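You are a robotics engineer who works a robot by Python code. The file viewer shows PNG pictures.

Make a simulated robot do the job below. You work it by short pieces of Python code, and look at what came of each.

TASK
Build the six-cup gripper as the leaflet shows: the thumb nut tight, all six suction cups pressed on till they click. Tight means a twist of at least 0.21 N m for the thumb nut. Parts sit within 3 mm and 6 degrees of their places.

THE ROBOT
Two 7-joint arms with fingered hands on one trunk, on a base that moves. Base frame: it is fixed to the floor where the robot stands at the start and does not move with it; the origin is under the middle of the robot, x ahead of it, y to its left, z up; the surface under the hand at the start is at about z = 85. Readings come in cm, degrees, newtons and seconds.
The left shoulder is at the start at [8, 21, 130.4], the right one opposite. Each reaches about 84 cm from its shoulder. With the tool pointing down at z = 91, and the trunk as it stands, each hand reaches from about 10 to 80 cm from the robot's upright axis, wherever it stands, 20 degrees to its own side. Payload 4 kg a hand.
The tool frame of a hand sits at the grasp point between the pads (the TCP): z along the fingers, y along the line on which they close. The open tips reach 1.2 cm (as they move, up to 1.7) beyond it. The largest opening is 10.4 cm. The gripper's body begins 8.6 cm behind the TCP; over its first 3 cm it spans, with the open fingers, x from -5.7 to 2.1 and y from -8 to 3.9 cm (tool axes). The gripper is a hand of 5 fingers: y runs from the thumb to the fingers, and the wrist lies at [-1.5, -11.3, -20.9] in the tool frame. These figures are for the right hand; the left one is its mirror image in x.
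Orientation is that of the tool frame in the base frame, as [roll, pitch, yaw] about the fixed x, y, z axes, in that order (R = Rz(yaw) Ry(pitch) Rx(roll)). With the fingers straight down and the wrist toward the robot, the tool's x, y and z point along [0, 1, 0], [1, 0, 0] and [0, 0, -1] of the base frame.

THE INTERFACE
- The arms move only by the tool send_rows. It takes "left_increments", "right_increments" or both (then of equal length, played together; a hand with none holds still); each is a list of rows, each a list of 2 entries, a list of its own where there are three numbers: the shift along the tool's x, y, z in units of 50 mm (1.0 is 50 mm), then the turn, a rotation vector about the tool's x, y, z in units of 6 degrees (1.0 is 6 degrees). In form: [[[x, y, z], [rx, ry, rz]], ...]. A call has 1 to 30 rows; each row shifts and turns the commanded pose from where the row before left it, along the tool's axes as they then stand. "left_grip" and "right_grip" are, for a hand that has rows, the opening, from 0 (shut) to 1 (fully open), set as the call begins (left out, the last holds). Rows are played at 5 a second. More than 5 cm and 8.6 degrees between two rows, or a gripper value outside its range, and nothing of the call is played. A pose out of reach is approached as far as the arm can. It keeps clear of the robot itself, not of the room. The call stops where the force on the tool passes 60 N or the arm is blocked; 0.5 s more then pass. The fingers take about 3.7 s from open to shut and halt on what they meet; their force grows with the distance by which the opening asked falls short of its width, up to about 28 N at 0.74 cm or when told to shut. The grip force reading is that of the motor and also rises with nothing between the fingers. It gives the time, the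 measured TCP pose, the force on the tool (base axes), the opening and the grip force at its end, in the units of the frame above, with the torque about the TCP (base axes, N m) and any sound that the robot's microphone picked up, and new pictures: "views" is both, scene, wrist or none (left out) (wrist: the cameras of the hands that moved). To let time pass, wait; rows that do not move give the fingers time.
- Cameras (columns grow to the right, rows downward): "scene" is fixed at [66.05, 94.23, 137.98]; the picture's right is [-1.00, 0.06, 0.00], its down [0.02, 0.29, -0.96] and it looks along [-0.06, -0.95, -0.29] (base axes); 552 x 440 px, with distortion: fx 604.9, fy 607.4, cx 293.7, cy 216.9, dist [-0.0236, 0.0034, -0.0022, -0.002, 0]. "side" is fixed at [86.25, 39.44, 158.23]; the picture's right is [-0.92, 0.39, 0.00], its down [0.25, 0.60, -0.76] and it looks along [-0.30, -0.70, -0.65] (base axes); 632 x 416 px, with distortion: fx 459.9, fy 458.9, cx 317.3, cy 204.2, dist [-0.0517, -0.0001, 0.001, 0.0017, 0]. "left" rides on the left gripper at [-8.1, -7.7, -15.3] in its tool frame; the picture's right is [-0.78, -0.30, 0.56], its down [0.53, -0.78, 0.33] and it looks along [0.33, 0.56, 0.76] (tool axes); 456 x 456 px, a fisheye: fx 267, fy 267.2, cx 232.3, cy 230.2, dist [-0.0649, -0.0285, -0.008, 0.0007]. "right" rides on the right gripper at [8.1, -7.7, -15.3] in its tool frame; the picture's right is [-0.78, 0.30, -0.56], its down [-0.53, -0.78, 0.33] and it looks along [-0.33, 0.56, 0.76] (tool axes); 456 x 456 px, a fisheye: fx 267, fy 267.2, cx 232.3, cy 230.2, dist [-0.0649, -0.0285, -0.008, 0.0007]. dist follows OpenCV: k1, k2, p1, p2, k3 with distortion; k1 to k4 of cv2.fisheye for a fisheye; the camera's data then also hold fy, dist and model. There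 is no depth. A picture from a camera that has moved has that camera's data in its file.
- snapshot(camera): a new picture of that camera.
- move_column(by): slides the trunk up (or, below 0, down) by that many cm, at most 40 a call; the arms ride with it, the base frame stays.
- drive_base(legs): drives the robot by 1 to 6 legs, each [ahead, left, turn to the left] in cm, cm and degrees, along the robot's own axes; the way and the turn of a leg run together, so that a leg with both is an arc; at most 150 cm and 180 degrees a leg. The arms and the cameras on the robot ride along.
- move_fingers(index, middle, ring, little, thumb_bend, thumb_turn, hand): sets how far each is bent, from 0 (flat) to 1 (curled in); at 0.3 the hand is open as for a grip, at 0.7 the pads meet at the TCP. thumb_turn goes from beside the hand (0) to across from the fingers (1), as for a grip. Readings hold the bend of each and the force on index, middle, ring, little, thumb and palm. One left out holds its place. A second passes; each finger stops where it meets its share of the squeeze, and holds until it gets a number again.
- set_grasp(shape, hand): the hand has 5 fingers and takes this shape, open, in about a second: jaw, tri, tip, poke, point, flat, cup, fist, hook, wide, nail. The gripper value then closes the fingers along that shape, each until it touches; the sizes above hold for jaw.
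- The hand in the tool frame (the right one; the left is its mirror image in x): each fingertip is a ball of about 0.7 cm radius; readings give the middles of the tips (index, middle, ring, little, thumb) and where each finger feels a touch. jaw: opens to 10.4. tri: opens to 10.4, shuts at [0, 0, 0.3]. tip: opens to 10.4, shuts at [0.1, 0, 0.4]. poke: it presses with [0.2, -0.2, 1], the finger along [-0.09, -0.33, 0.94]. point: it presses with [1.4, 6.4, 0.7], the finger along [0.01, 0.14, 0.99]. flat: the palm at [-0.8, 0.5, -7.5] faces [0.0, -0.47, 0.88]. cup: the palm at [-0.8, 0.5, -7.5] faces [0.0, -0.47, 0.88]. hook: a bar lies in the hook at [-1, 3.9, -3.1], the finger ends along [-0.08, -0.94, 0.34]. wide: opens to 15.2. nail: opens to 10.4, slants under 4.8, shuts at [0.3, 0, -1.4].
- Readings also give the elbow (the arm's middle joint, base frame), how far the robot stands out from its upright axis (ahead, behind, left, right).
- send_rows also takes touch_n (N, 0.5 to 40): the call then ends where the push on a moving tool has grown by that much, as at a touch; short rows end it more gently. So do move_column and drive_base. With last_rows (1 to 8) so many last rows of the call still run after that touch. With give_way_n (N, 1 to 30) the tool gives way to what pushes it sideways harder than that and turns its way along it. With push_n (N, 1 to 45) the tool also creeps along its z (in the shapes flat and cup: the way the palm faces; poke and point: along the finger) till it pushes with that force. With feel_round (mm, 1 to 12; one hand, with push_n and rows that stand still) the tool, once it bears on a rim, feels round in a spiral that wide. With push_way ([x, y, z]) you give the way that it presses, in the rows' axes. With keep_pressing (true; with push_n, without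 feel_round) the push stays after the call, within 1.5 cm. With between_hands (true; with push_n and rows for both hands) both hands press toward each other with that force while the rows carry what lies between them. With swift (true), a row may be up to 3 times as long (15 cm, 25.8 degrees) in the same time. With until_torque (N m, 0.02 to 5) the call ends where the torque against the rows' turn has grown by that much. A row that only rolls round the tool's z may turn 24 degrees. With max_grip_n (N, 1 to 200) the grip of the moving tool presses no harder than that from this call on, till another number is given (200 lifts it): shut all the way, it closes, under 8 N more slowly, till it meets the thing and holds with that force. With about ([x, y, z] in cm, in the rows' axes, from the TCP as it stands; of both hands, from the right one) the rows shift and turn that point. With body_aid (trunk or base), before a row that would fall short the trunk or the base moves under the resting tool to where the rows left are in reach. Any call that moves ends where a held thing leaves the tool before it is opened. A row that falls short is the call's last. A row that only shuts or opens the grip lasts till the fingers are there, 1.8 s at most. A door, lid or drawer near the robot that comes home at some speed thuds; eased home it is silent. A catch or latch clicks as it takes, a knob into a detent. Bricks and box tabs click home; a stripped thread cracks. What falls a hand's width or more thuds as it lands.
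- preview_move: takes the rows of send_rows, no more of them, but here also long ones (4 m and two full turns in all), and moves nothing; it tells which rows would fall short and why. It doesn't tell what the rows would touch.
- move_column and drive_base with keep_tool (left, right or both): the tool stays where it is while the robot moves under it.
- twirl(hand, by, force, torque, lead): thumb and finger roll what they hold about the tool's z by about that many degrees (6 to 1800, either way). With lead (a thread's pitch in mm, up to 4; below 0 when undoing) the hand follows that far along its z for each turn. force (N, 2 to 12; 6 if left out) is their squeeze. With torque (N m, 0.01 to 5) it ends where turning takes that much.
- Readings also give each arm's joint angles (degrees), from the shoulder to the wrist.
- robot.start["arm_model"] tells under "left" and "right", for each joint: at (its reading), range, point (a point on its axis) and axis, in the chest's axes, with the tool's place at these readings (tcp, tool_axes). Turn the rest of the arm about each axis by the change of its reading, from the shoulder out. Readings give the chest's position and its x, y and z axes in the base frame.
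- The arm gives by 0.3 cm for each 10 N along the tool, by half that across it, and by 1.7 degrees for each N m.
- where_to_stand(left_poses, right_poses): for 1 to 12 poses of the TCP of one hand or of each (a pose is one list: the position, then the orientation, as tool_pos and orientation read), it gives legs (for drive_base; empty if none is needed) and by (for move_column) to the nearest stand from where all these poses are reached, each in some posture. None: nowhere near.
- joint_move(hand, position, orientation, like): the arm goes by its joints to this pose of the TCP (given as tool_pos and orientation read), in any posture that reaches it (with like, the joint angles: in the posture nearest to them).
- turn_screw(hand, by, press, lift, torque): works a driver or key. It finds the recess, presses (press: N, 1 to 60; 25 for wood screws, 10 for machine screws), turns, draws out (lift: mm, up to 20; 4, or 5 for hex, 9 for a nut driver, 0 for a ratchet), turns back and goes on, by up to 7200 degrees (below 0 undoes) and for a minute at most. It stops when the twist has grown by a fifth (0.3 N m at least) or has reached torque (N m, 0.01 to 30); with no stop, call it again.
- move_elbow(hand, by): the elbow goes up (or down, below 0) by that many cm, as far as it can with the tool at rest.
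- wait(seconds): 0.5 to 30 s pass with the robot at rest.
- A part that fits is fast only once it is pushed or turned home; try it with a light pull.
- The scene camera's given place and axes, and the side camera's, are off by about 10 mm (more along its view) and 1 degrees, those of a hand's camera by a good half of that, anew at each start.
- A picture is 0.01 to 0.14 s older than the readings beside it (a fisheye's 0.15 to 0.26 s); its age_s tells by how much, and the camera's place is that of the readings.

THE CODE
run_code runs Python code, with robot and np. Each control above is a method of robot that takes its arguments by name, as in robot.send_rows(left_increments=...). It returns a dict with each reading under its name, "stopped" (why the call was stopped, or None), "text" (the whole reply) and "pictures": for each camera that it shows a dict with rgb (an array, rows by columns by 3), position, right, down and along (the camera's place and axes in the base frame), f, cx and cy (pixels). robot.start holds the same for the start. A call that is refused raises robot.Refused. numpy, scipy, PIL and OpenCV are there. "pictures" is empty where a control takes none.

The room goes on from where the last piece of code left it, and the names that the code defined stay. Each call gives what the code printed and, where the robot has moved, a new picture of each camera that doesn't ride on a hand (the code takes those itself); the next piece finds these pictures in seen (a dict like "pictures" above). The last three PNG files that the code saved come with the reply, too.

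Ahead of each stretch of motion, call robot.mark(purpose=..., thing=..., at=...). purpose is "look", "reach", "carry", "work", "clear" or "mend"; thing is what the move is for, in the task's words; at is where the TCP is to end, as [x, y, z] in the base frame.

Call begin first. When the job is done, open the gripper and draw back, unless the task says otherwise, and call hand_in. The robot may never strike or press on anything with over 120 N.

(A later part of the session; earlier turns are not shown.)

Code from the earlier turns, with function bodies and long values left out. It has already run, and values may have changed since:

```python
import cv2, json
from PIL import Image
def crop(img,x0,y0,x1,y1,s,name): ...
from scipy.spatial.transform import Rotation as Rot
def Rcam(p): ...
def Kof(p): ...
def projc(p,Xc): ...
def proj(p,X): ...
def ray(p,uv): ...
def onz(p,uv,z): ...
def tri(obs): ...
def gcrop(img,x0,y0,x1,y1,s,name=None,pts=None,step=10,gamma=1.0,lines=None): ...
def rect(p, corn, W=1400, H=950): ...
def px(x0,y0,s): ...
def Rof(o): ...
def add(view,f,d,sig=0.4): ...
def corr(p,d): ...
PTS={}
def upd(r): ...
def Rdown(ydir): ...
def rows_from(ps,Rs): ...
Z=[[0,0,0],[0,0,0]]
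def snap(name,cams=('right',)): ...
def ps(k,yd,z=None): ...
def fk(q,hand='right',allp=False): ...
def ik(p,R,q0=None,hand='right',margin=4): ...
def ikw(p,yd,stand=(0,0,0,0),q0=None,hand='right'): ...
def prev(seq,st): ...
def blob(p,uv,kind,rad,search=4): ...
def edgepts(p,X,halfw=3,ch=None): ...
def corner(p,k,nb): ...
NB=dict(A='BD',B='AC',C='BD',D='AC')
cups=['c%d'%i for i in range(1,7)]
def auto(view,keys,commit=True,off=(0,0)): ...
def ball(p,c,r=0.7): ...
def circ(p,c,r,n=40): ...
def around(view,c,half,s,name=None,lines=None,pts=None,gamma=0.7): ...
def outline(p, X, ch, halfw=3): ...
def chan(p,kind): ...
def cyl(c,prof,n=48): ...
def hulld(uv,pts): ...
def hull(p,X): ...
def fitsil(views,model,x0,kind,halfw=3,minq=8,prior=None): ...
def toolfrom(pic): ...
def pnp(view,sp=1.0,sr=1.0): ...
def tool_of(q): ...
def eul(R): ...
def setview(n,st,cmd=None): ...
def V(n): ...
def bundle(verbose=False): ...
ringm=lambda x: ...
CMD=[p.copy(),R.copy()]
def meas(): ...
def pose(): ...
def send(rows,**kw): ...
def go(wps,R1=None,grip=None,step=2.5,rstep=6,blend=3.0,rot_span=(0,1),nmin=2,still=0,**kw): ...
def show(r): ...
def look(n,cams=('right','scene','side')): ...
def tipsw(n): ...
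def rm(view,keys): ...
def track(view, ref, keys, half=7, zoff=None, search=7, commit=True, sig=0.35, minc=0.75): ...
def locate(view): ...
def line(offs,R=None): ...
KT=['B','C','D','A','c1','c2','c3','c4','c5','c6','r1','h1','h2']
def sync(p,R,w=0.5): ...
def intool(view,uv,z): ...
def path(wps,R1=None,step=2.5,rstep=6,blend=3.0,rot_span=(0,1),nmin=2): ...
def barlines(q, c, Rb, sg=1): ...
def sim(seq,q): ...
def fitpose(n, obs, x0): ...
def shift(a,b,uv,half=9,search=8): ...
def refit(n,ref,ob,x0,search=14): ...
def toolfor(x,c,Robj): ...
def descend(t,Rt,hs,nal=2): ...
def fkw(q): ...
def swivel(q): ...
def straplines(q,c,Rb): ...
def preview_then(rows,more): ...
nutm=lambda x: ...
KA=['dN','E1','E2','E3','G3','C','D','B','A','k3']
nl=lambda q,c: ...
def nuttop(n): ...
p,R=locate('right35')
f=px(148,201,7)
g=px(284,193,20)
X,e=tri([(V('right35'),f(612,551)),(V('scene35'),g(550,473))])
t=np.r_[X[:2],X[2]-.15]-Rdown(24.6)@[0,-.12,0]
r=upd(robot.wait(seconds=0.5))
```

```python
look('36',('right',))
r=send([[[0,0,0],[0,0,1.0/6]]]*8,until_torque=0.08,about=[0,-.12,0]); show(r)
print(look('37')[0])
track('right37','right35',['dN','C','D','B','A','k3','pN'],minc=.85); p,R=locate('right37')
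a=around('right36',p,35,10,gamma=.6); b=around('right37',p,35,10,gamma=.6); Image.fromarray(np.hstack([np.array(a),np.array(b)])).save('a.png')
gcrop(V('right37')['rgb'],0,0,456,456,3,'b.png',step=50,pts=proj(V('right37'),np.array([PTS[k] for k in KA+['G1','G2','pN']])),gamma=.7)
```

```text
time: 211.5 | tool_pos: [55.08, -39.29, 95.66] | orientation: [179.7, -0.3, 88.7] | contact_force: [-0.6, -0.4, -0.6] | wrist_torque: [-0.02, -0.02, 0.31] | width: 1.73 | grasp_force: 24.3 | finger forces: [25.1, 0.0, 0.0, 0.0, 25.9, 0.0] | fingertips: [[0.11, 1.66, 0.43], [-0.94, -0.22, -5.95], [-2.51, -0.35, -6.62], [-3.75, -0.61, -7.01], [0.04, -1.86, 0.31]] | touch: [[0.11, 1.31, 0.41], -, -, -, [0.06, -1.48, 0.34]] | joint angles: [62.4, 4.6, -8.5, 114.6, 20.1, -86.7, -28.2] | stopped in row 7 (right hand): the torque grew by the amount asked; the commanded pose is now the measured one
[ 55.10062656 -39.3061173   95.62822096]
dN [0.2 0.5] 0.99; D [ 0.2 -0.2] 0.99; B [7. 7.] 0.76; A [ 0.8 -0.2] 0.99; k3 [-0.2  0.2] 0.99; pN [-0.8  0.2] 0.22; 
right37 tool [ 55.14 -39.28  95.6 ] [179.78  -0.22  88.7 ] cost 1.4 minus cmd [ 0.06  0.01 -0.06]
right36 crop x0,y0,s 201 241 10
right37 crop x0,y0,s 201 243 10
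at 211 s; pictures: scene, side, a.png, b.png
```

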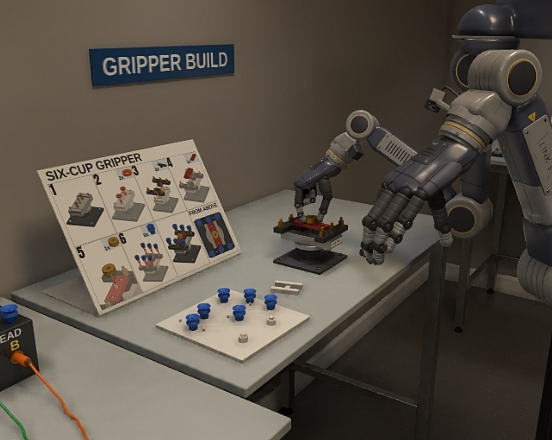

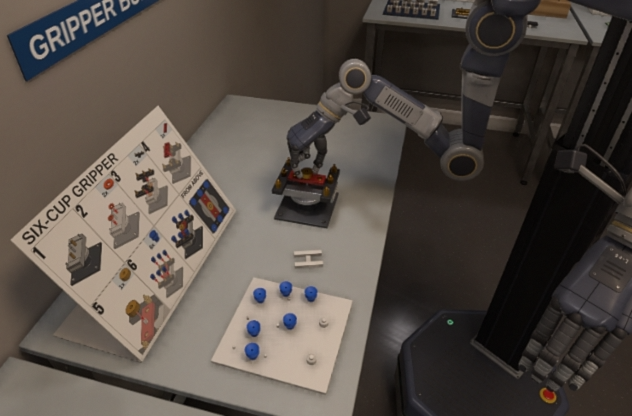

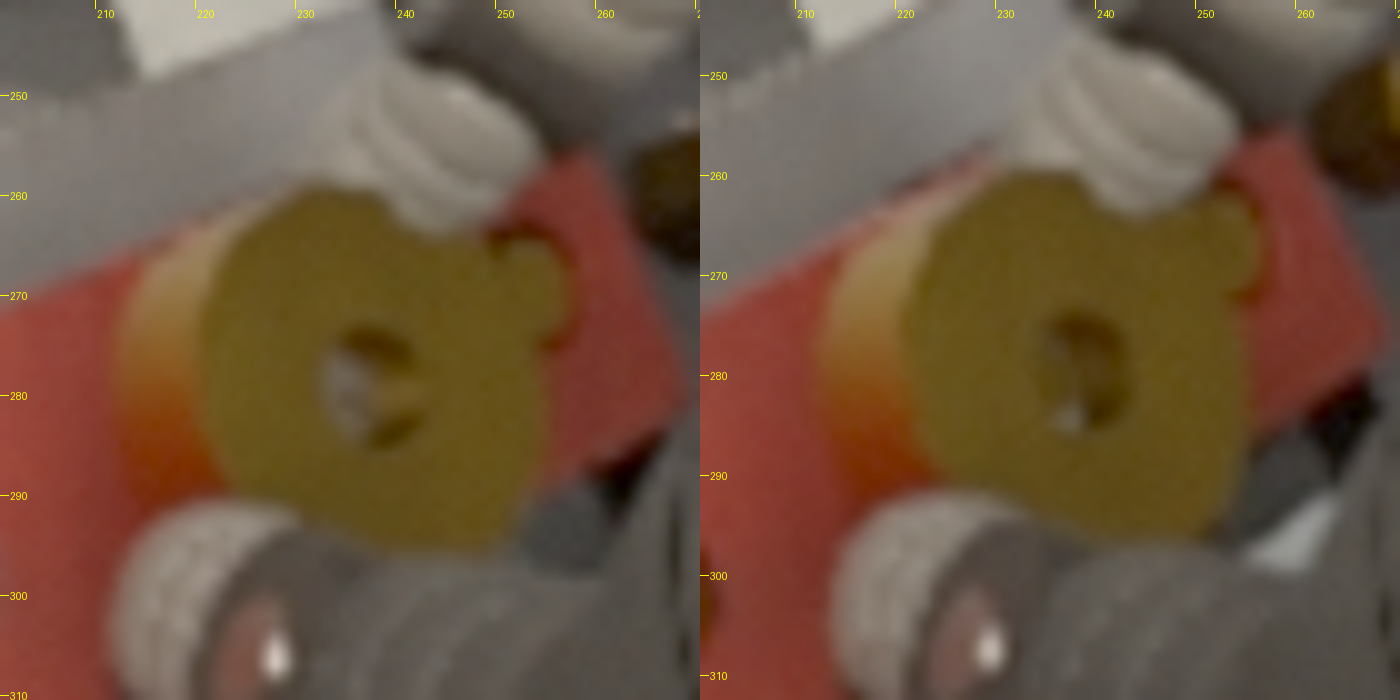

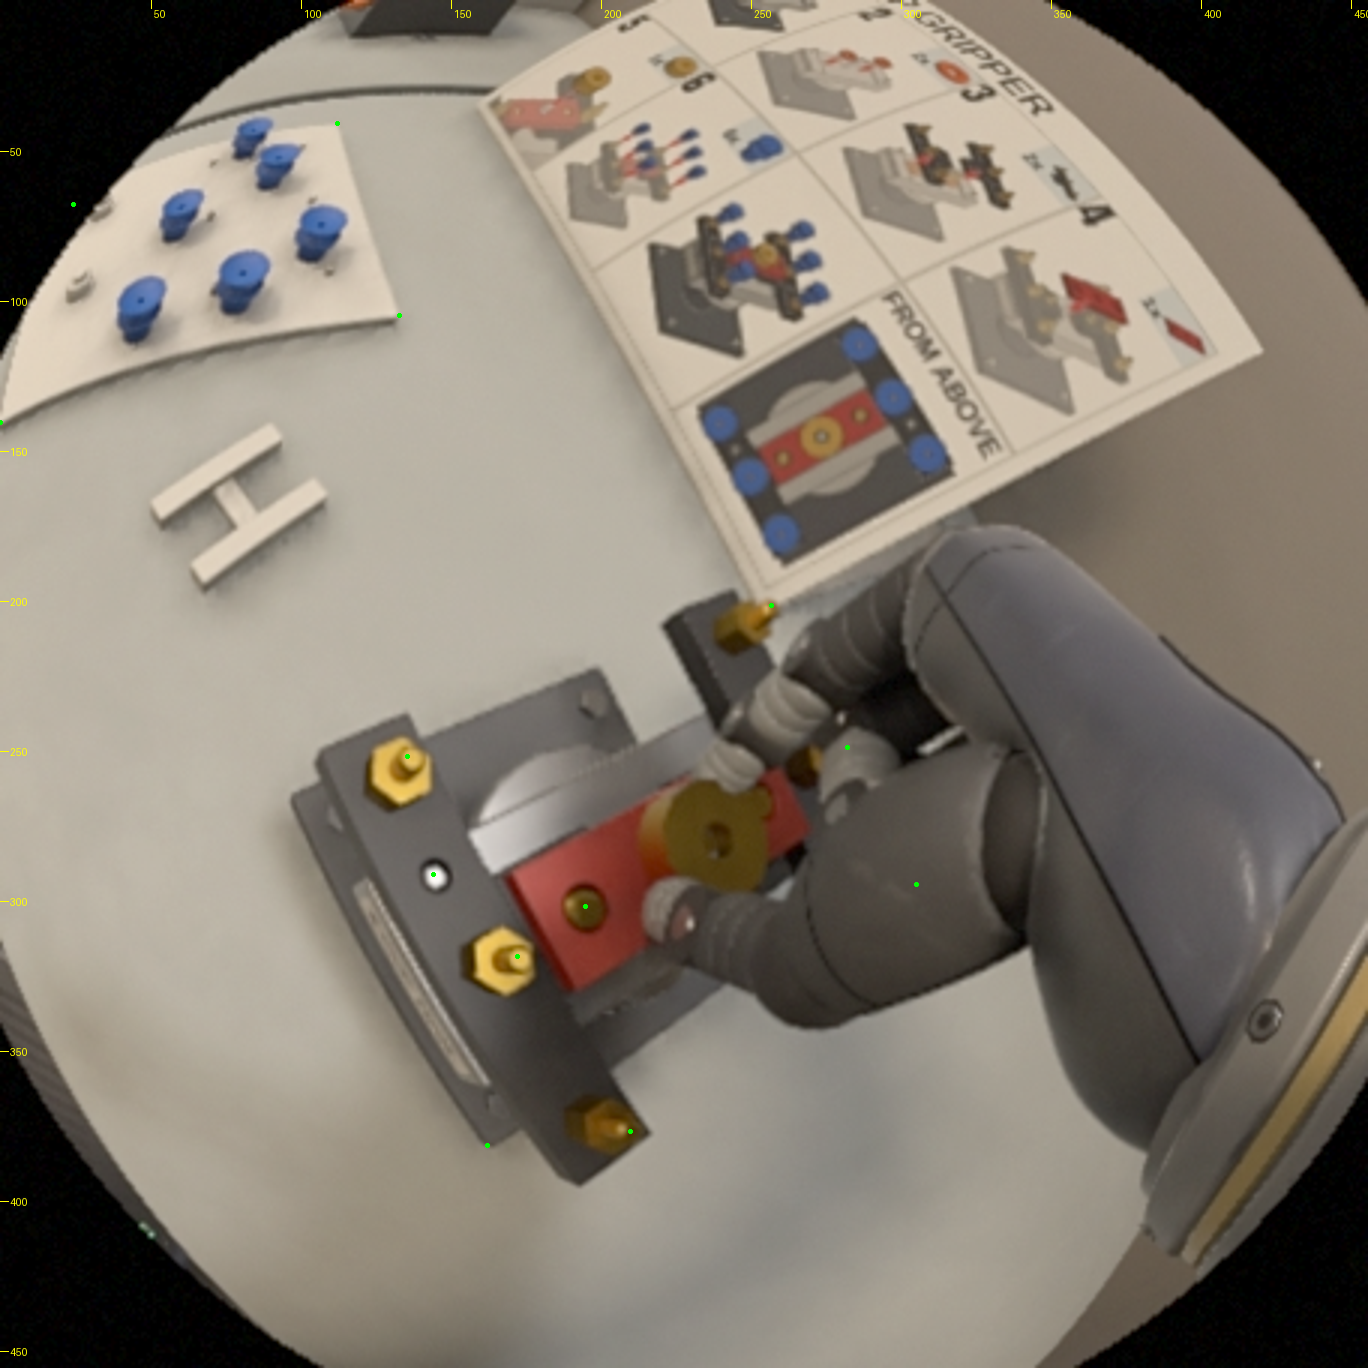

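```python
ztray=PTS['A'][2]; print(ztray)
cupm=lambda x:cyl([x[0],x[1],0],[(x[2],x[3]),(x[4],x[5]),(x[6],ztray)])
for k,vs in [('c5',['right0','right1','right2','right5','right11','right24','right37','scene0','side0']),('c4',['right0','right1','right2','right3','right5','right11','right24','right37','scene0','side0']),('c3',['right0','right1','right5','right11','right24','right37','scene0','side0'])]:
    x,e=fitsil(vs,cupm,list(PTS[k][:2])+[1.25,88.0,1.2,87.05,.78],'nr',prior=[.2,.2,.2,.3,.2,.3,.2]); print(k,PTS[k].round(2),x.round(2),e)
CMD[0]=p.copy()
robot.mark(purpose='clear',thing='thumb nut',at=(p+[0,0,4]).round(1).tolist())
r=send([Z],right_grip=0.37); show(r)
p,R=pose(); YD=dict(c5=0,c4=25,c3=0,c6=0,c2=0,c1=0)
def cupgrasp(k): return np.r_[PTS[k][:2],87.8]-Rdown(YD[k])@[0.02,-.1,0]
t=cupgrasp('c5')
robot.mark(purpose='reach',thing='first suction cup',at=t.round(1).tolist())
r=go([p+[0,0,4],t+[0,0,9],t+[0,0,2.2]],Rdown(0),step=3,blend=[2,4],still=1); show(r)
print(look('38')[0],t)
gcrop(V('right38')['rgb'],0,0,456,456,2.5,'a.png',step=50,pts=proj(V('right38'),np.array([PTS[k] for k in KT])))
around('right38',PTS['c5'],35,14,'b.png',gamma=.6)
around('scene38',PTS['c5'],25,20,'c.png',gamma=.6)
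```

```text
85.61788013486273
c5 [ 64.98 -12.51  87.74] [ 64.99 -12.51   1.24  88.07   1.17  87.01   0.67] 0.10207974955761756
c4 [ 69.06 -15.52  87.74] [ 69.07 -15.53   1.22  88.09   1.16  86.98   0.66] 0.10425068793722403
c3 [ 74.22 -15.93  87.73] [ 74.26 -15.93   1.21  88.07   1.14  86.98   0.65] 0.10066689112744598
meas-cmd [-0.05 -0.01  0.09] [ 0.   0.  -0.4]
time: 213.0 | tool_pos: [55.09, -39.29, 95.69] | orientation: [179.7, -0.3, 88.3] | contact_force: [-0.5, 0.1, 0.1] | mean force: [-0.16, -0.16, -0.05] | wrist_torque: [-0.02, 0.01, -0.01] | width: 3.77 | grasp_force: 0.1 | finger forces: [0.0, 0.0, 0.0, 0.0, 0.0, 0.1] | fingertips: [[-0.09, 2.7, 0.39], [-0.77, -0.42, -4.79], [-2.45, -0.71, -5.58], [-3.75, -0.85, -6.3], [0.03, -2.81, 0.33]] | joint angles: [62.3, 4.6, -8.5, 114.7, 19.7, -86.6, -27.6]
meas-cmd [ 0.12 -0.17  0.09] [-0.1  0.  -0.5]
time: 217.4 | tool_pos: [65.2, -12.7, 90.09] | orientation: [-180.0, 0.1, 89.5] | contact_force: [-0.5, 0.0, -0.6] | wrist_torque: [0.01, -0.01, 0.04] | width: 3.77 | grasp_force: 0.1 | finger forces: [0.0, 0.1, 0.0, 0.0, 0.0, 0.0] | fingertips: [[-0.09, 2.7, 0.39], [-0.76, -0.39, -4.67], [-2.54, -0.7, -5.47], [-3.71, -0.78, -6.19], [0.03, -2.81, 0.33]] | joint angles: [24.0, 15.5, -30.7, 92.7, -9.1, -73.0, 28.2]
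[ 65.17163349 -12.67596271  90.0329417 ] [ 65.08374532 -12.52688433  87.8       ]
right38 crop x0,y0,s 181 250 14
scene38 crop x0,y0,s 245 273 20
at 217 s; pictures: scene, side, a.png, b.png, c.png
```

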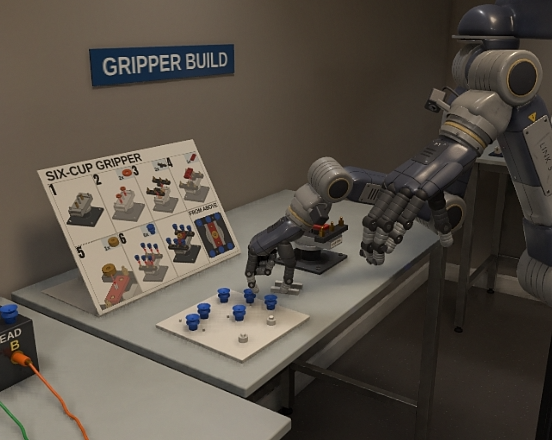

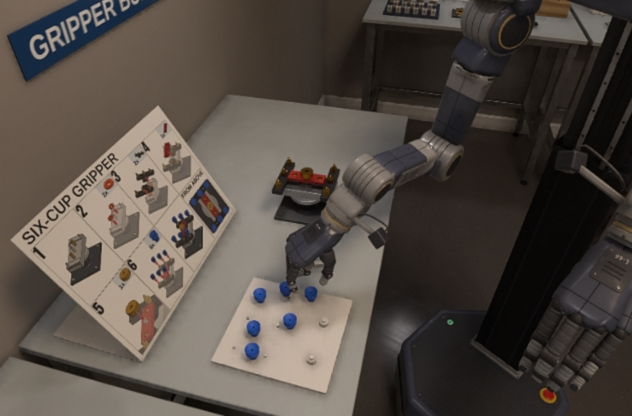

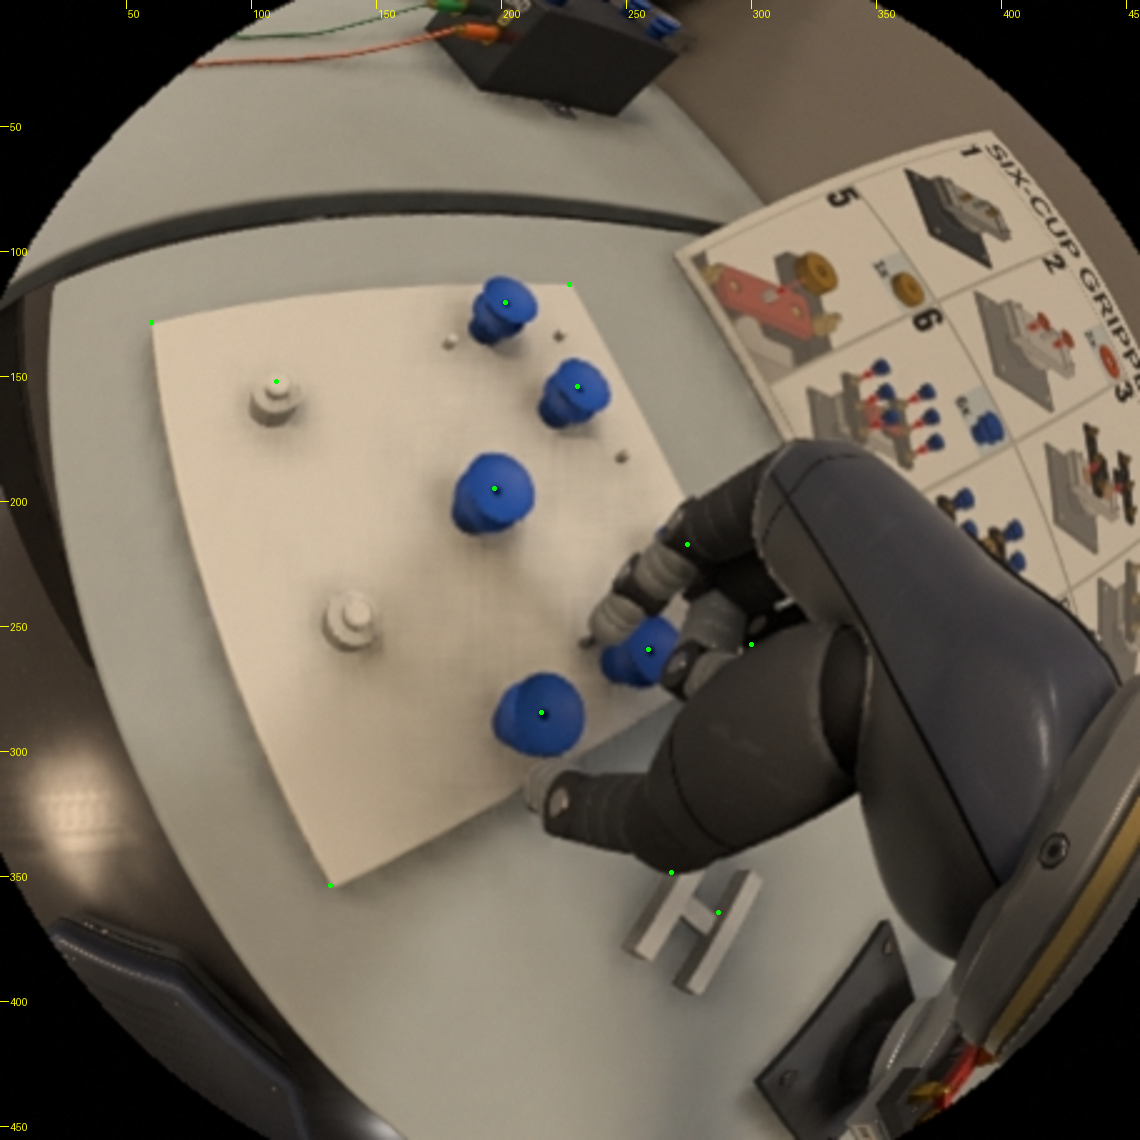

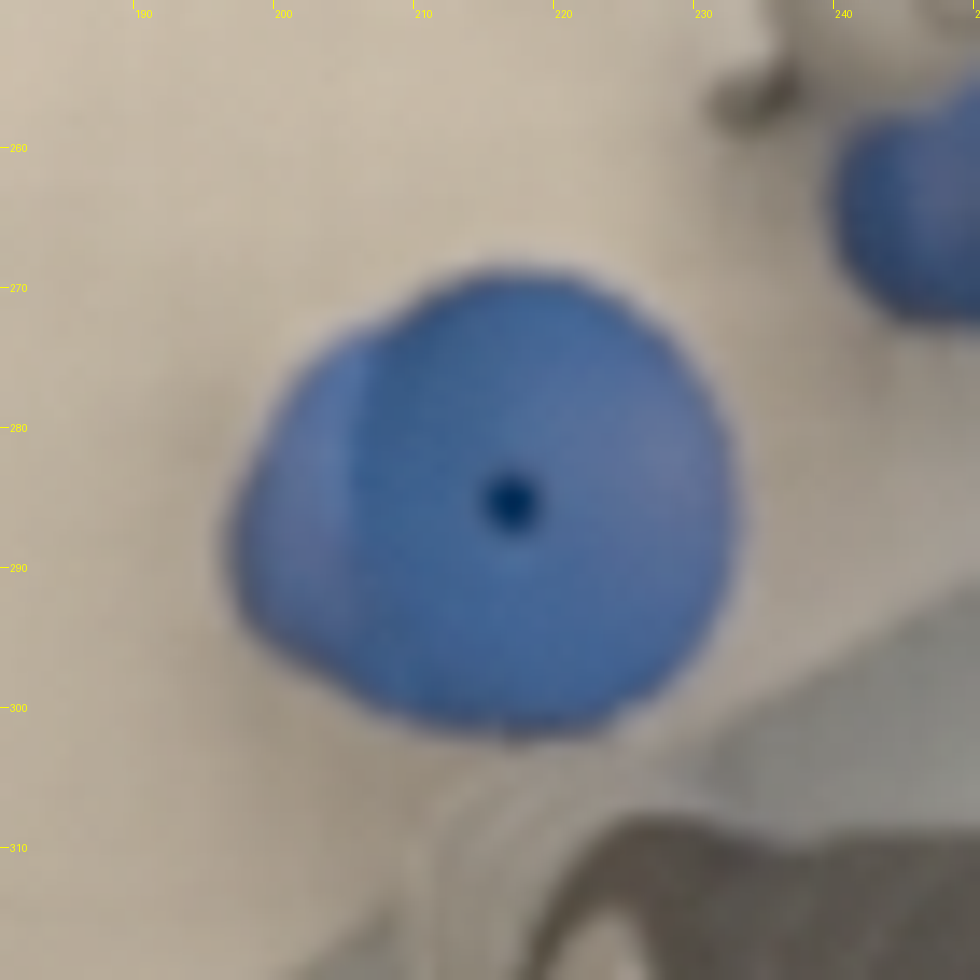

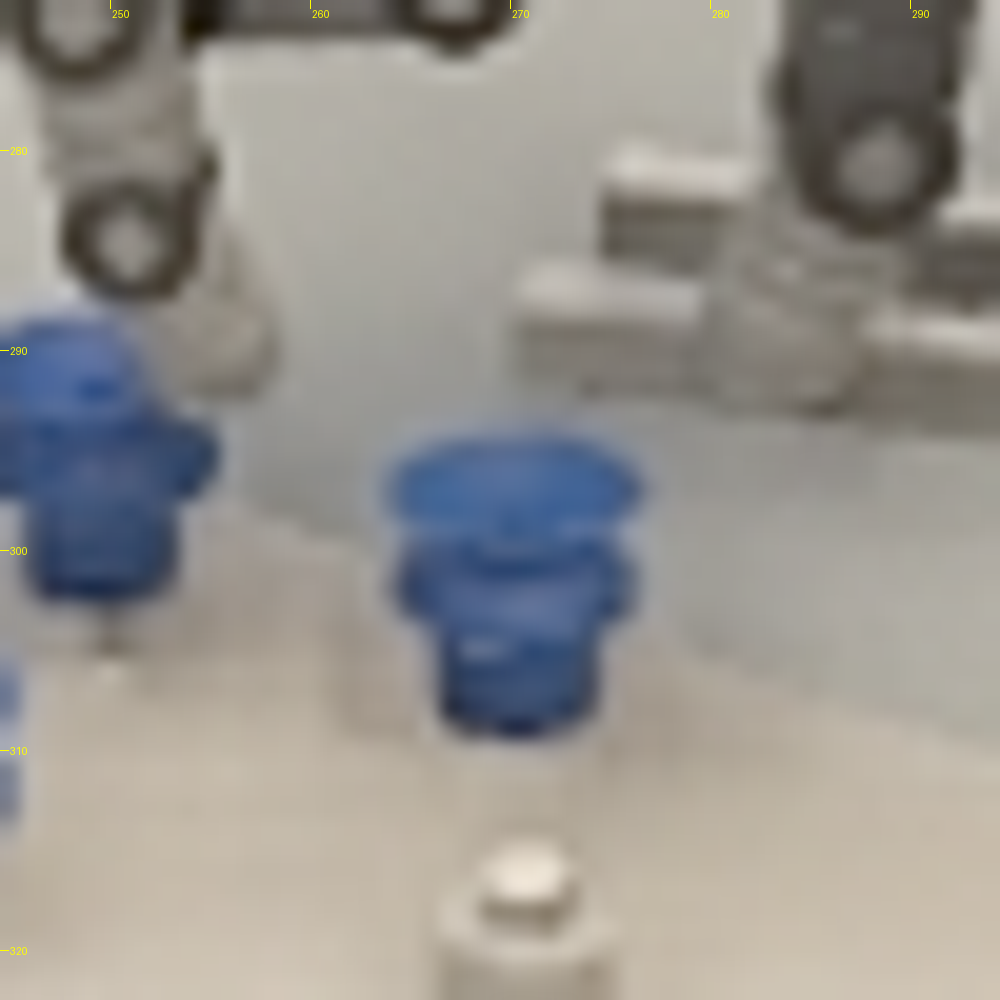

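```python
LEFT=list(cups)
def hidden(uv):
    poly=np.array([(200,330),(208,303),(228,298),(232,240),(262,190),(315,168),(345,170),(400,205),(456,250),(456,456),(380,430),(335,350),(275,362),(235,350)],np.float32)
    return cv2.pointPolygonTest(poly,(float(uv[0]),float(uv[1])),True)>-4 or np.hypot(uv[0]-232,uv[1]-230)>235
def traylocate(n,must=()):
    v='right'+n; q=V(v)
    ks=[k for k in LEFT if k in must or not hidden(proj(q,PTS[k])[0])]
    for k in 'ABCD':
        if not any(hidden(proj(q,PTS[k]+s*(PTS[b]-PTS[k]))[0]) for b in NB[k] for s in(0,.1,.2)): ks.append(k)
    auto(v,ks); return locate(v)
def cupgrasp(k): return np.r_[PTS[k][:2],87.83]-Rdown(YD[k])@[0.02,-.1,0]
p,R=traylocate('38',['c5'])
CMD[0]=CMD[0]+(p-CMD[0])*.7; CMD[1]=Rot.from_matrix([CMD[1],R,R]).mean().as_matrix()
t=cupgrasp('c5')
r=go([t],Rdown(0),step=0.8,grip=.33)
look('39',('right',)); p,R=traylocate('39',['c5']); e=R.T@(PTS['c5']-p); print('cup in tool',e.round(2))
if abs(e[0]-.02)>.1 or abs(e[1]+.1)>.2:
    CMD[0]=p.copy(); r=go([t],nmin=1)
r=send([Z],right_grip=0,max_grip_n=14); show(r)
look('40'); p,R=tool_of(V('right40'))
around('right40',p,35,14,'b.png',gamma=.6)
around('scene40',PTS['c5'],25,20,'c.png',gamma=.6)
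```

```text
c1 [0.5 0.4] 28; c2 [0.9 0.9] 27; c5 [0.9 0.8] 35; c6 [1.  0.9] 41; A [1.3 0.7] 0; B [0.3 0.5] 0; C [0.8 1.2] 0; 
right38 tool [ 65.23 -12.59  89.99] [-180.      0.07   89.55] cost 3.4 minus cmd [ 0.14 -0.06 -0.01]
meas-cmd [ 0.21 -0.13  0.14] [-0.1  0.  -0.5]
c1 [ 1.1 -0.9] 30; c2 [ 1.5 -0.5] 28; c5 [ 1.8 -1.7] 29; c6 [ 1.7 -1. ] 46; A [2.9 1.7] 0; B [ 1.1 -1.3] 0; C [ 1.5 -0.7] 0; 
right39 tool [ 65.13 -12.56  87.81] [-179.93    0.08   89.54] cost 19.3 minus cmd [ 0.05 -0.04 -0.02]
cup in tool [ 0.05 -0.15  0.07]
meas-cmd [ 0.06 -0.12  0.02] [-0.1  0.  -0.5]
time: 220.8 | tool_pos: [65.14, -12.65, 87.85] | orientation: [-180.0, 0.1, 89.5] | contact_force: [-0.1, -0.4, -0.1] | mean force: [0.11, -0.14, -0.03] | wrist_torque: [-0.05, 0.01, 0.03] | width: 1.98 | grasp_force: 13.8 | finger forces: [12.3, 0.0, 0.0, 0.0, 12.3, 0.0] | fingertips: [[0.02, 1.42, 0.39], [-0.86, -0.32, -5.29], [-2.37, -0.72, -6.13], [-3.55, -0.74, -6.62], [0.03, -1.93, 0.37]] | touch: [[0.06, 1.02, 0.48], -, -, -, [0.02, -1.41, 0.34]] | joint angles: [24.0, 14.0, -30.6, 89.8, -10.0, -68.9, 28.8]
right40 crop x0,y0,s 201 243 14
scene40 crop x0,y0,s 245 273 20
at 221 s; pictures: scene, side, b.png, c.png
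```

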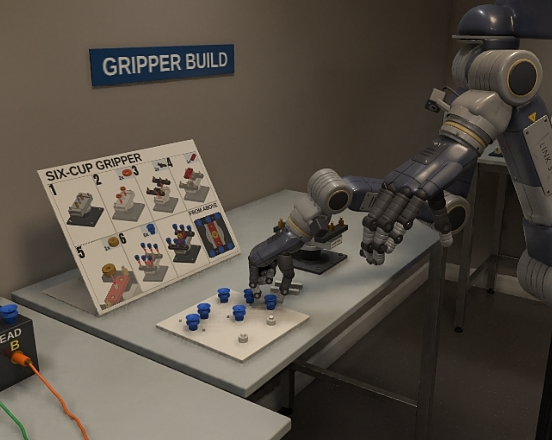

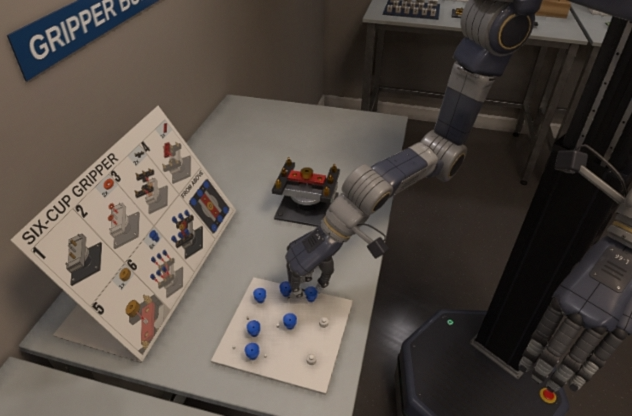

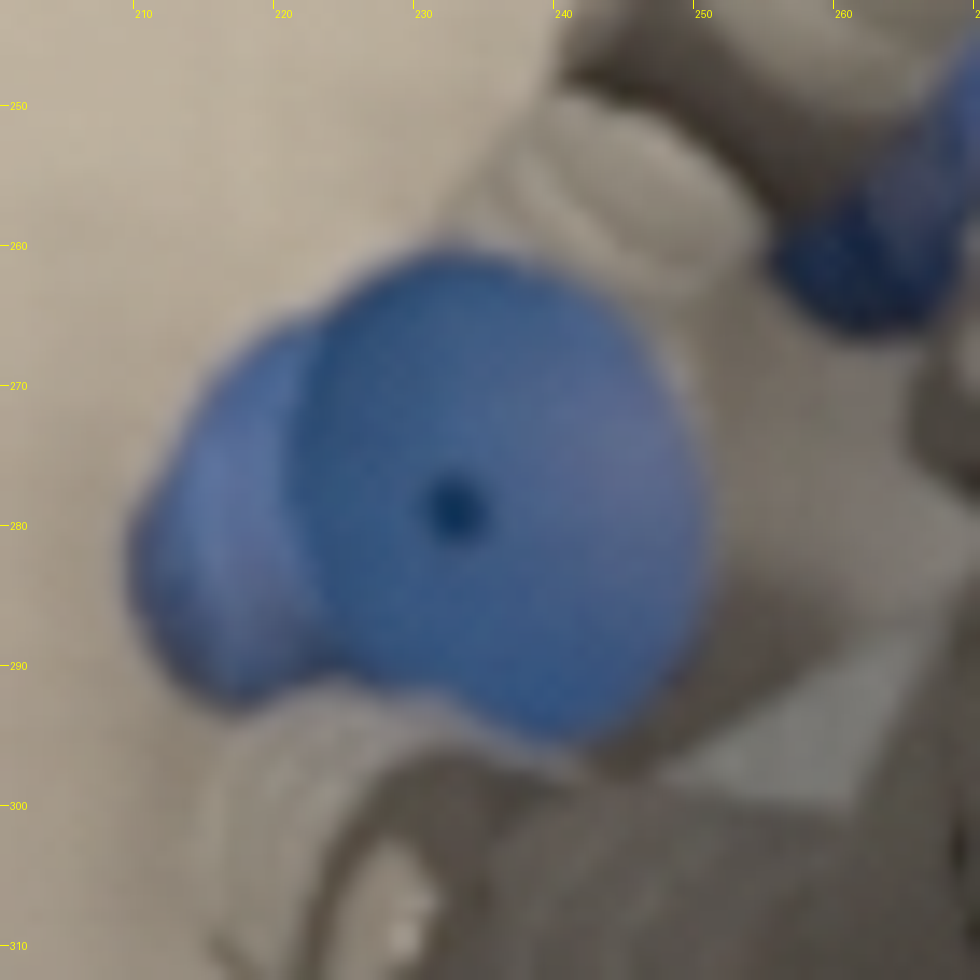

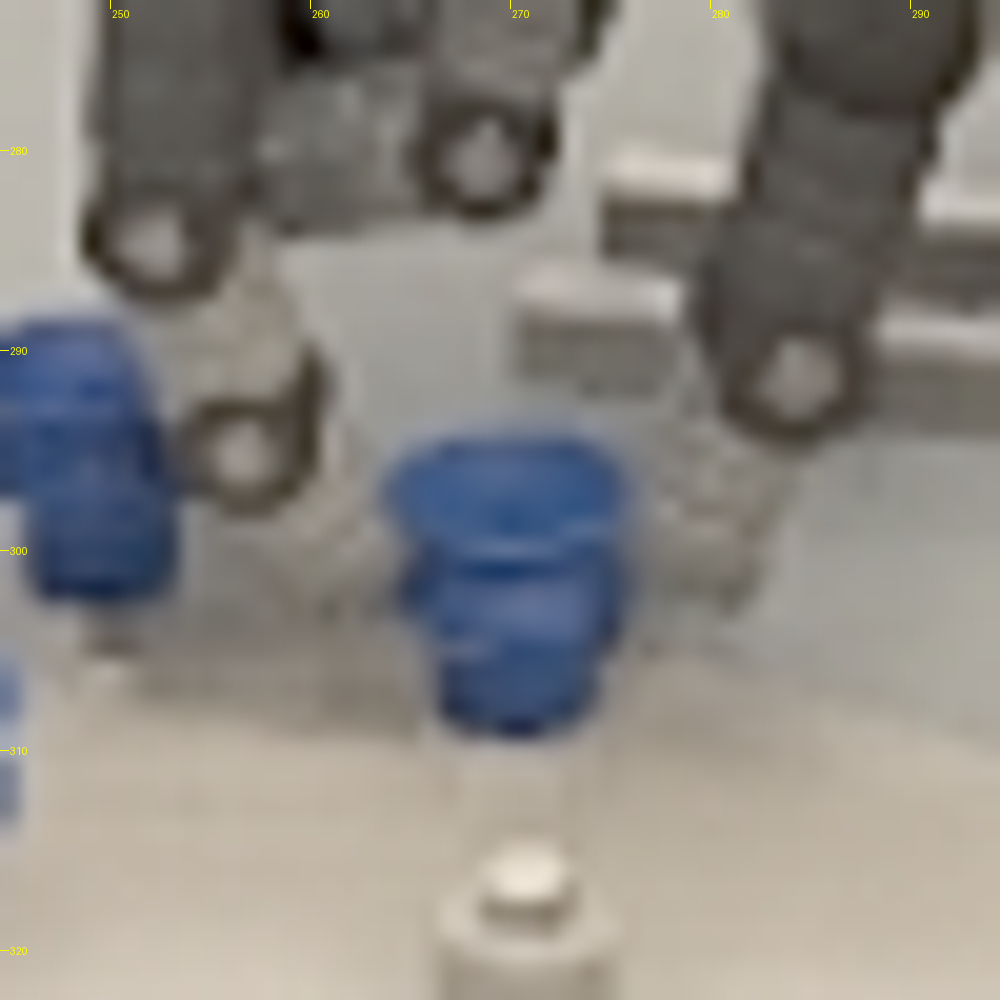

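```python
HC=np.array([.04,-.17,2.19])
NAMES=['first','second','third','fourth','fifth','sixth']
def cupcarry(i,nk,yd=0,h=1.6):
    p,R=pose(); t=PTS[nk]+[0,0,h]-Rdown(yd)@HC
    robot.mark(purpose='carry',thing=NAMES[i]+' suction cup',at=(t-[0,0,h]).round(1).tolist())
    r=go([np.r_[p[:2],100.6],t+[0,0,1.8],t],Rdown(yd),step=3.0,blend=[5,1.5],rot_span=(.1,.8),still=1); show(r); return t
t=cupcarry(0,'G3')
print(look('41')[0],t)
track('right41','right37',['dN','D','A','k3'],minc=.85); p,R=locate('right41')
def cupl(q,c): return [circ(q,c+[0,0,z],r_) for r_,z in[(.7,0),(1.16,1.38),(1.22,2.45)]]
gcrop(V('right41')['rgb'],60,130,300,370,6,'a.png',step=20,pts=proj(V('right41'),np.array([PTS[k] for k in KA+['G1','G2','pN','pF','dF']])),gamma=.7,lines=cupl(V('right41'),p+R@HC))
around('scene41',p-[0,0,2],25,20,'c.png',gamma=.6,lines=cupl(V('scene41'),p+R@HC),pts=proj(V('scene41'),np.array([PTS[k] for k in ['G1','G2','G3']])))
around('side41',p-[0,0,2],25,20,'b.png',gamma=.6,lines=cupl(V('side41'),p+R@HC),pts=proj(V('side41'),np.array([PTS[k] for k in ['G1','G2','G3']])))
```

```text
meas-cmd [ 0.1  -0.11 -0.01] [-0.1  0.  -0.1]
time: 226.3 | tool_pos: [57.25, -46.41, 99.37] | orientation: [-180.0, 0.1, 89.9] | contact_force: [-0.2, 0.2, 0.0] | wrist_torque: [-0.01, -0.02, 0.0] | width: 1.84 | grasp_force: 13.5 | finger forces: [12.0, 0.1, 0.0, 0.0, 12.0, 0.1] | fingertips: [[0.02, 1.42, 0.39], [-0.79, -0.23, -5.88], [-2.48, -0.43, -6.51], [-3.74, -0.5, -6.96], [0.0, -1.81, 0.3]] | touch: [[-0.04, 0.97, 0.38], -, -, -, [-0.02, -1.28, 0.25]] | joint angles: [68.1, 20.5, -6.4, 104.5, 26.1, -94.7, -32.7]
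[ 57.25327521 -46.36788893  99.37828097] [ 57.15159176 -46.30074709  99.38020216]
dN [-0.8 -0.2] 0.99; D [ 0.2 -0.2] 0.98; A [ 0.  -0.2] 0.98; k3 [-2.5  7. ] 0.97; 
right41 tool [ 57.28 -46.41  99.34] [-179.93    0.07   89.96] cost 0.9 minus cmd [ 0.13 -0.11 -0.04]
scene41 crop x0,y0,s 275 176 20
side41 crop x0,y0,s 262 126 20
at 226 s; pictures: scene, side, a.png, c.png, b.png
```

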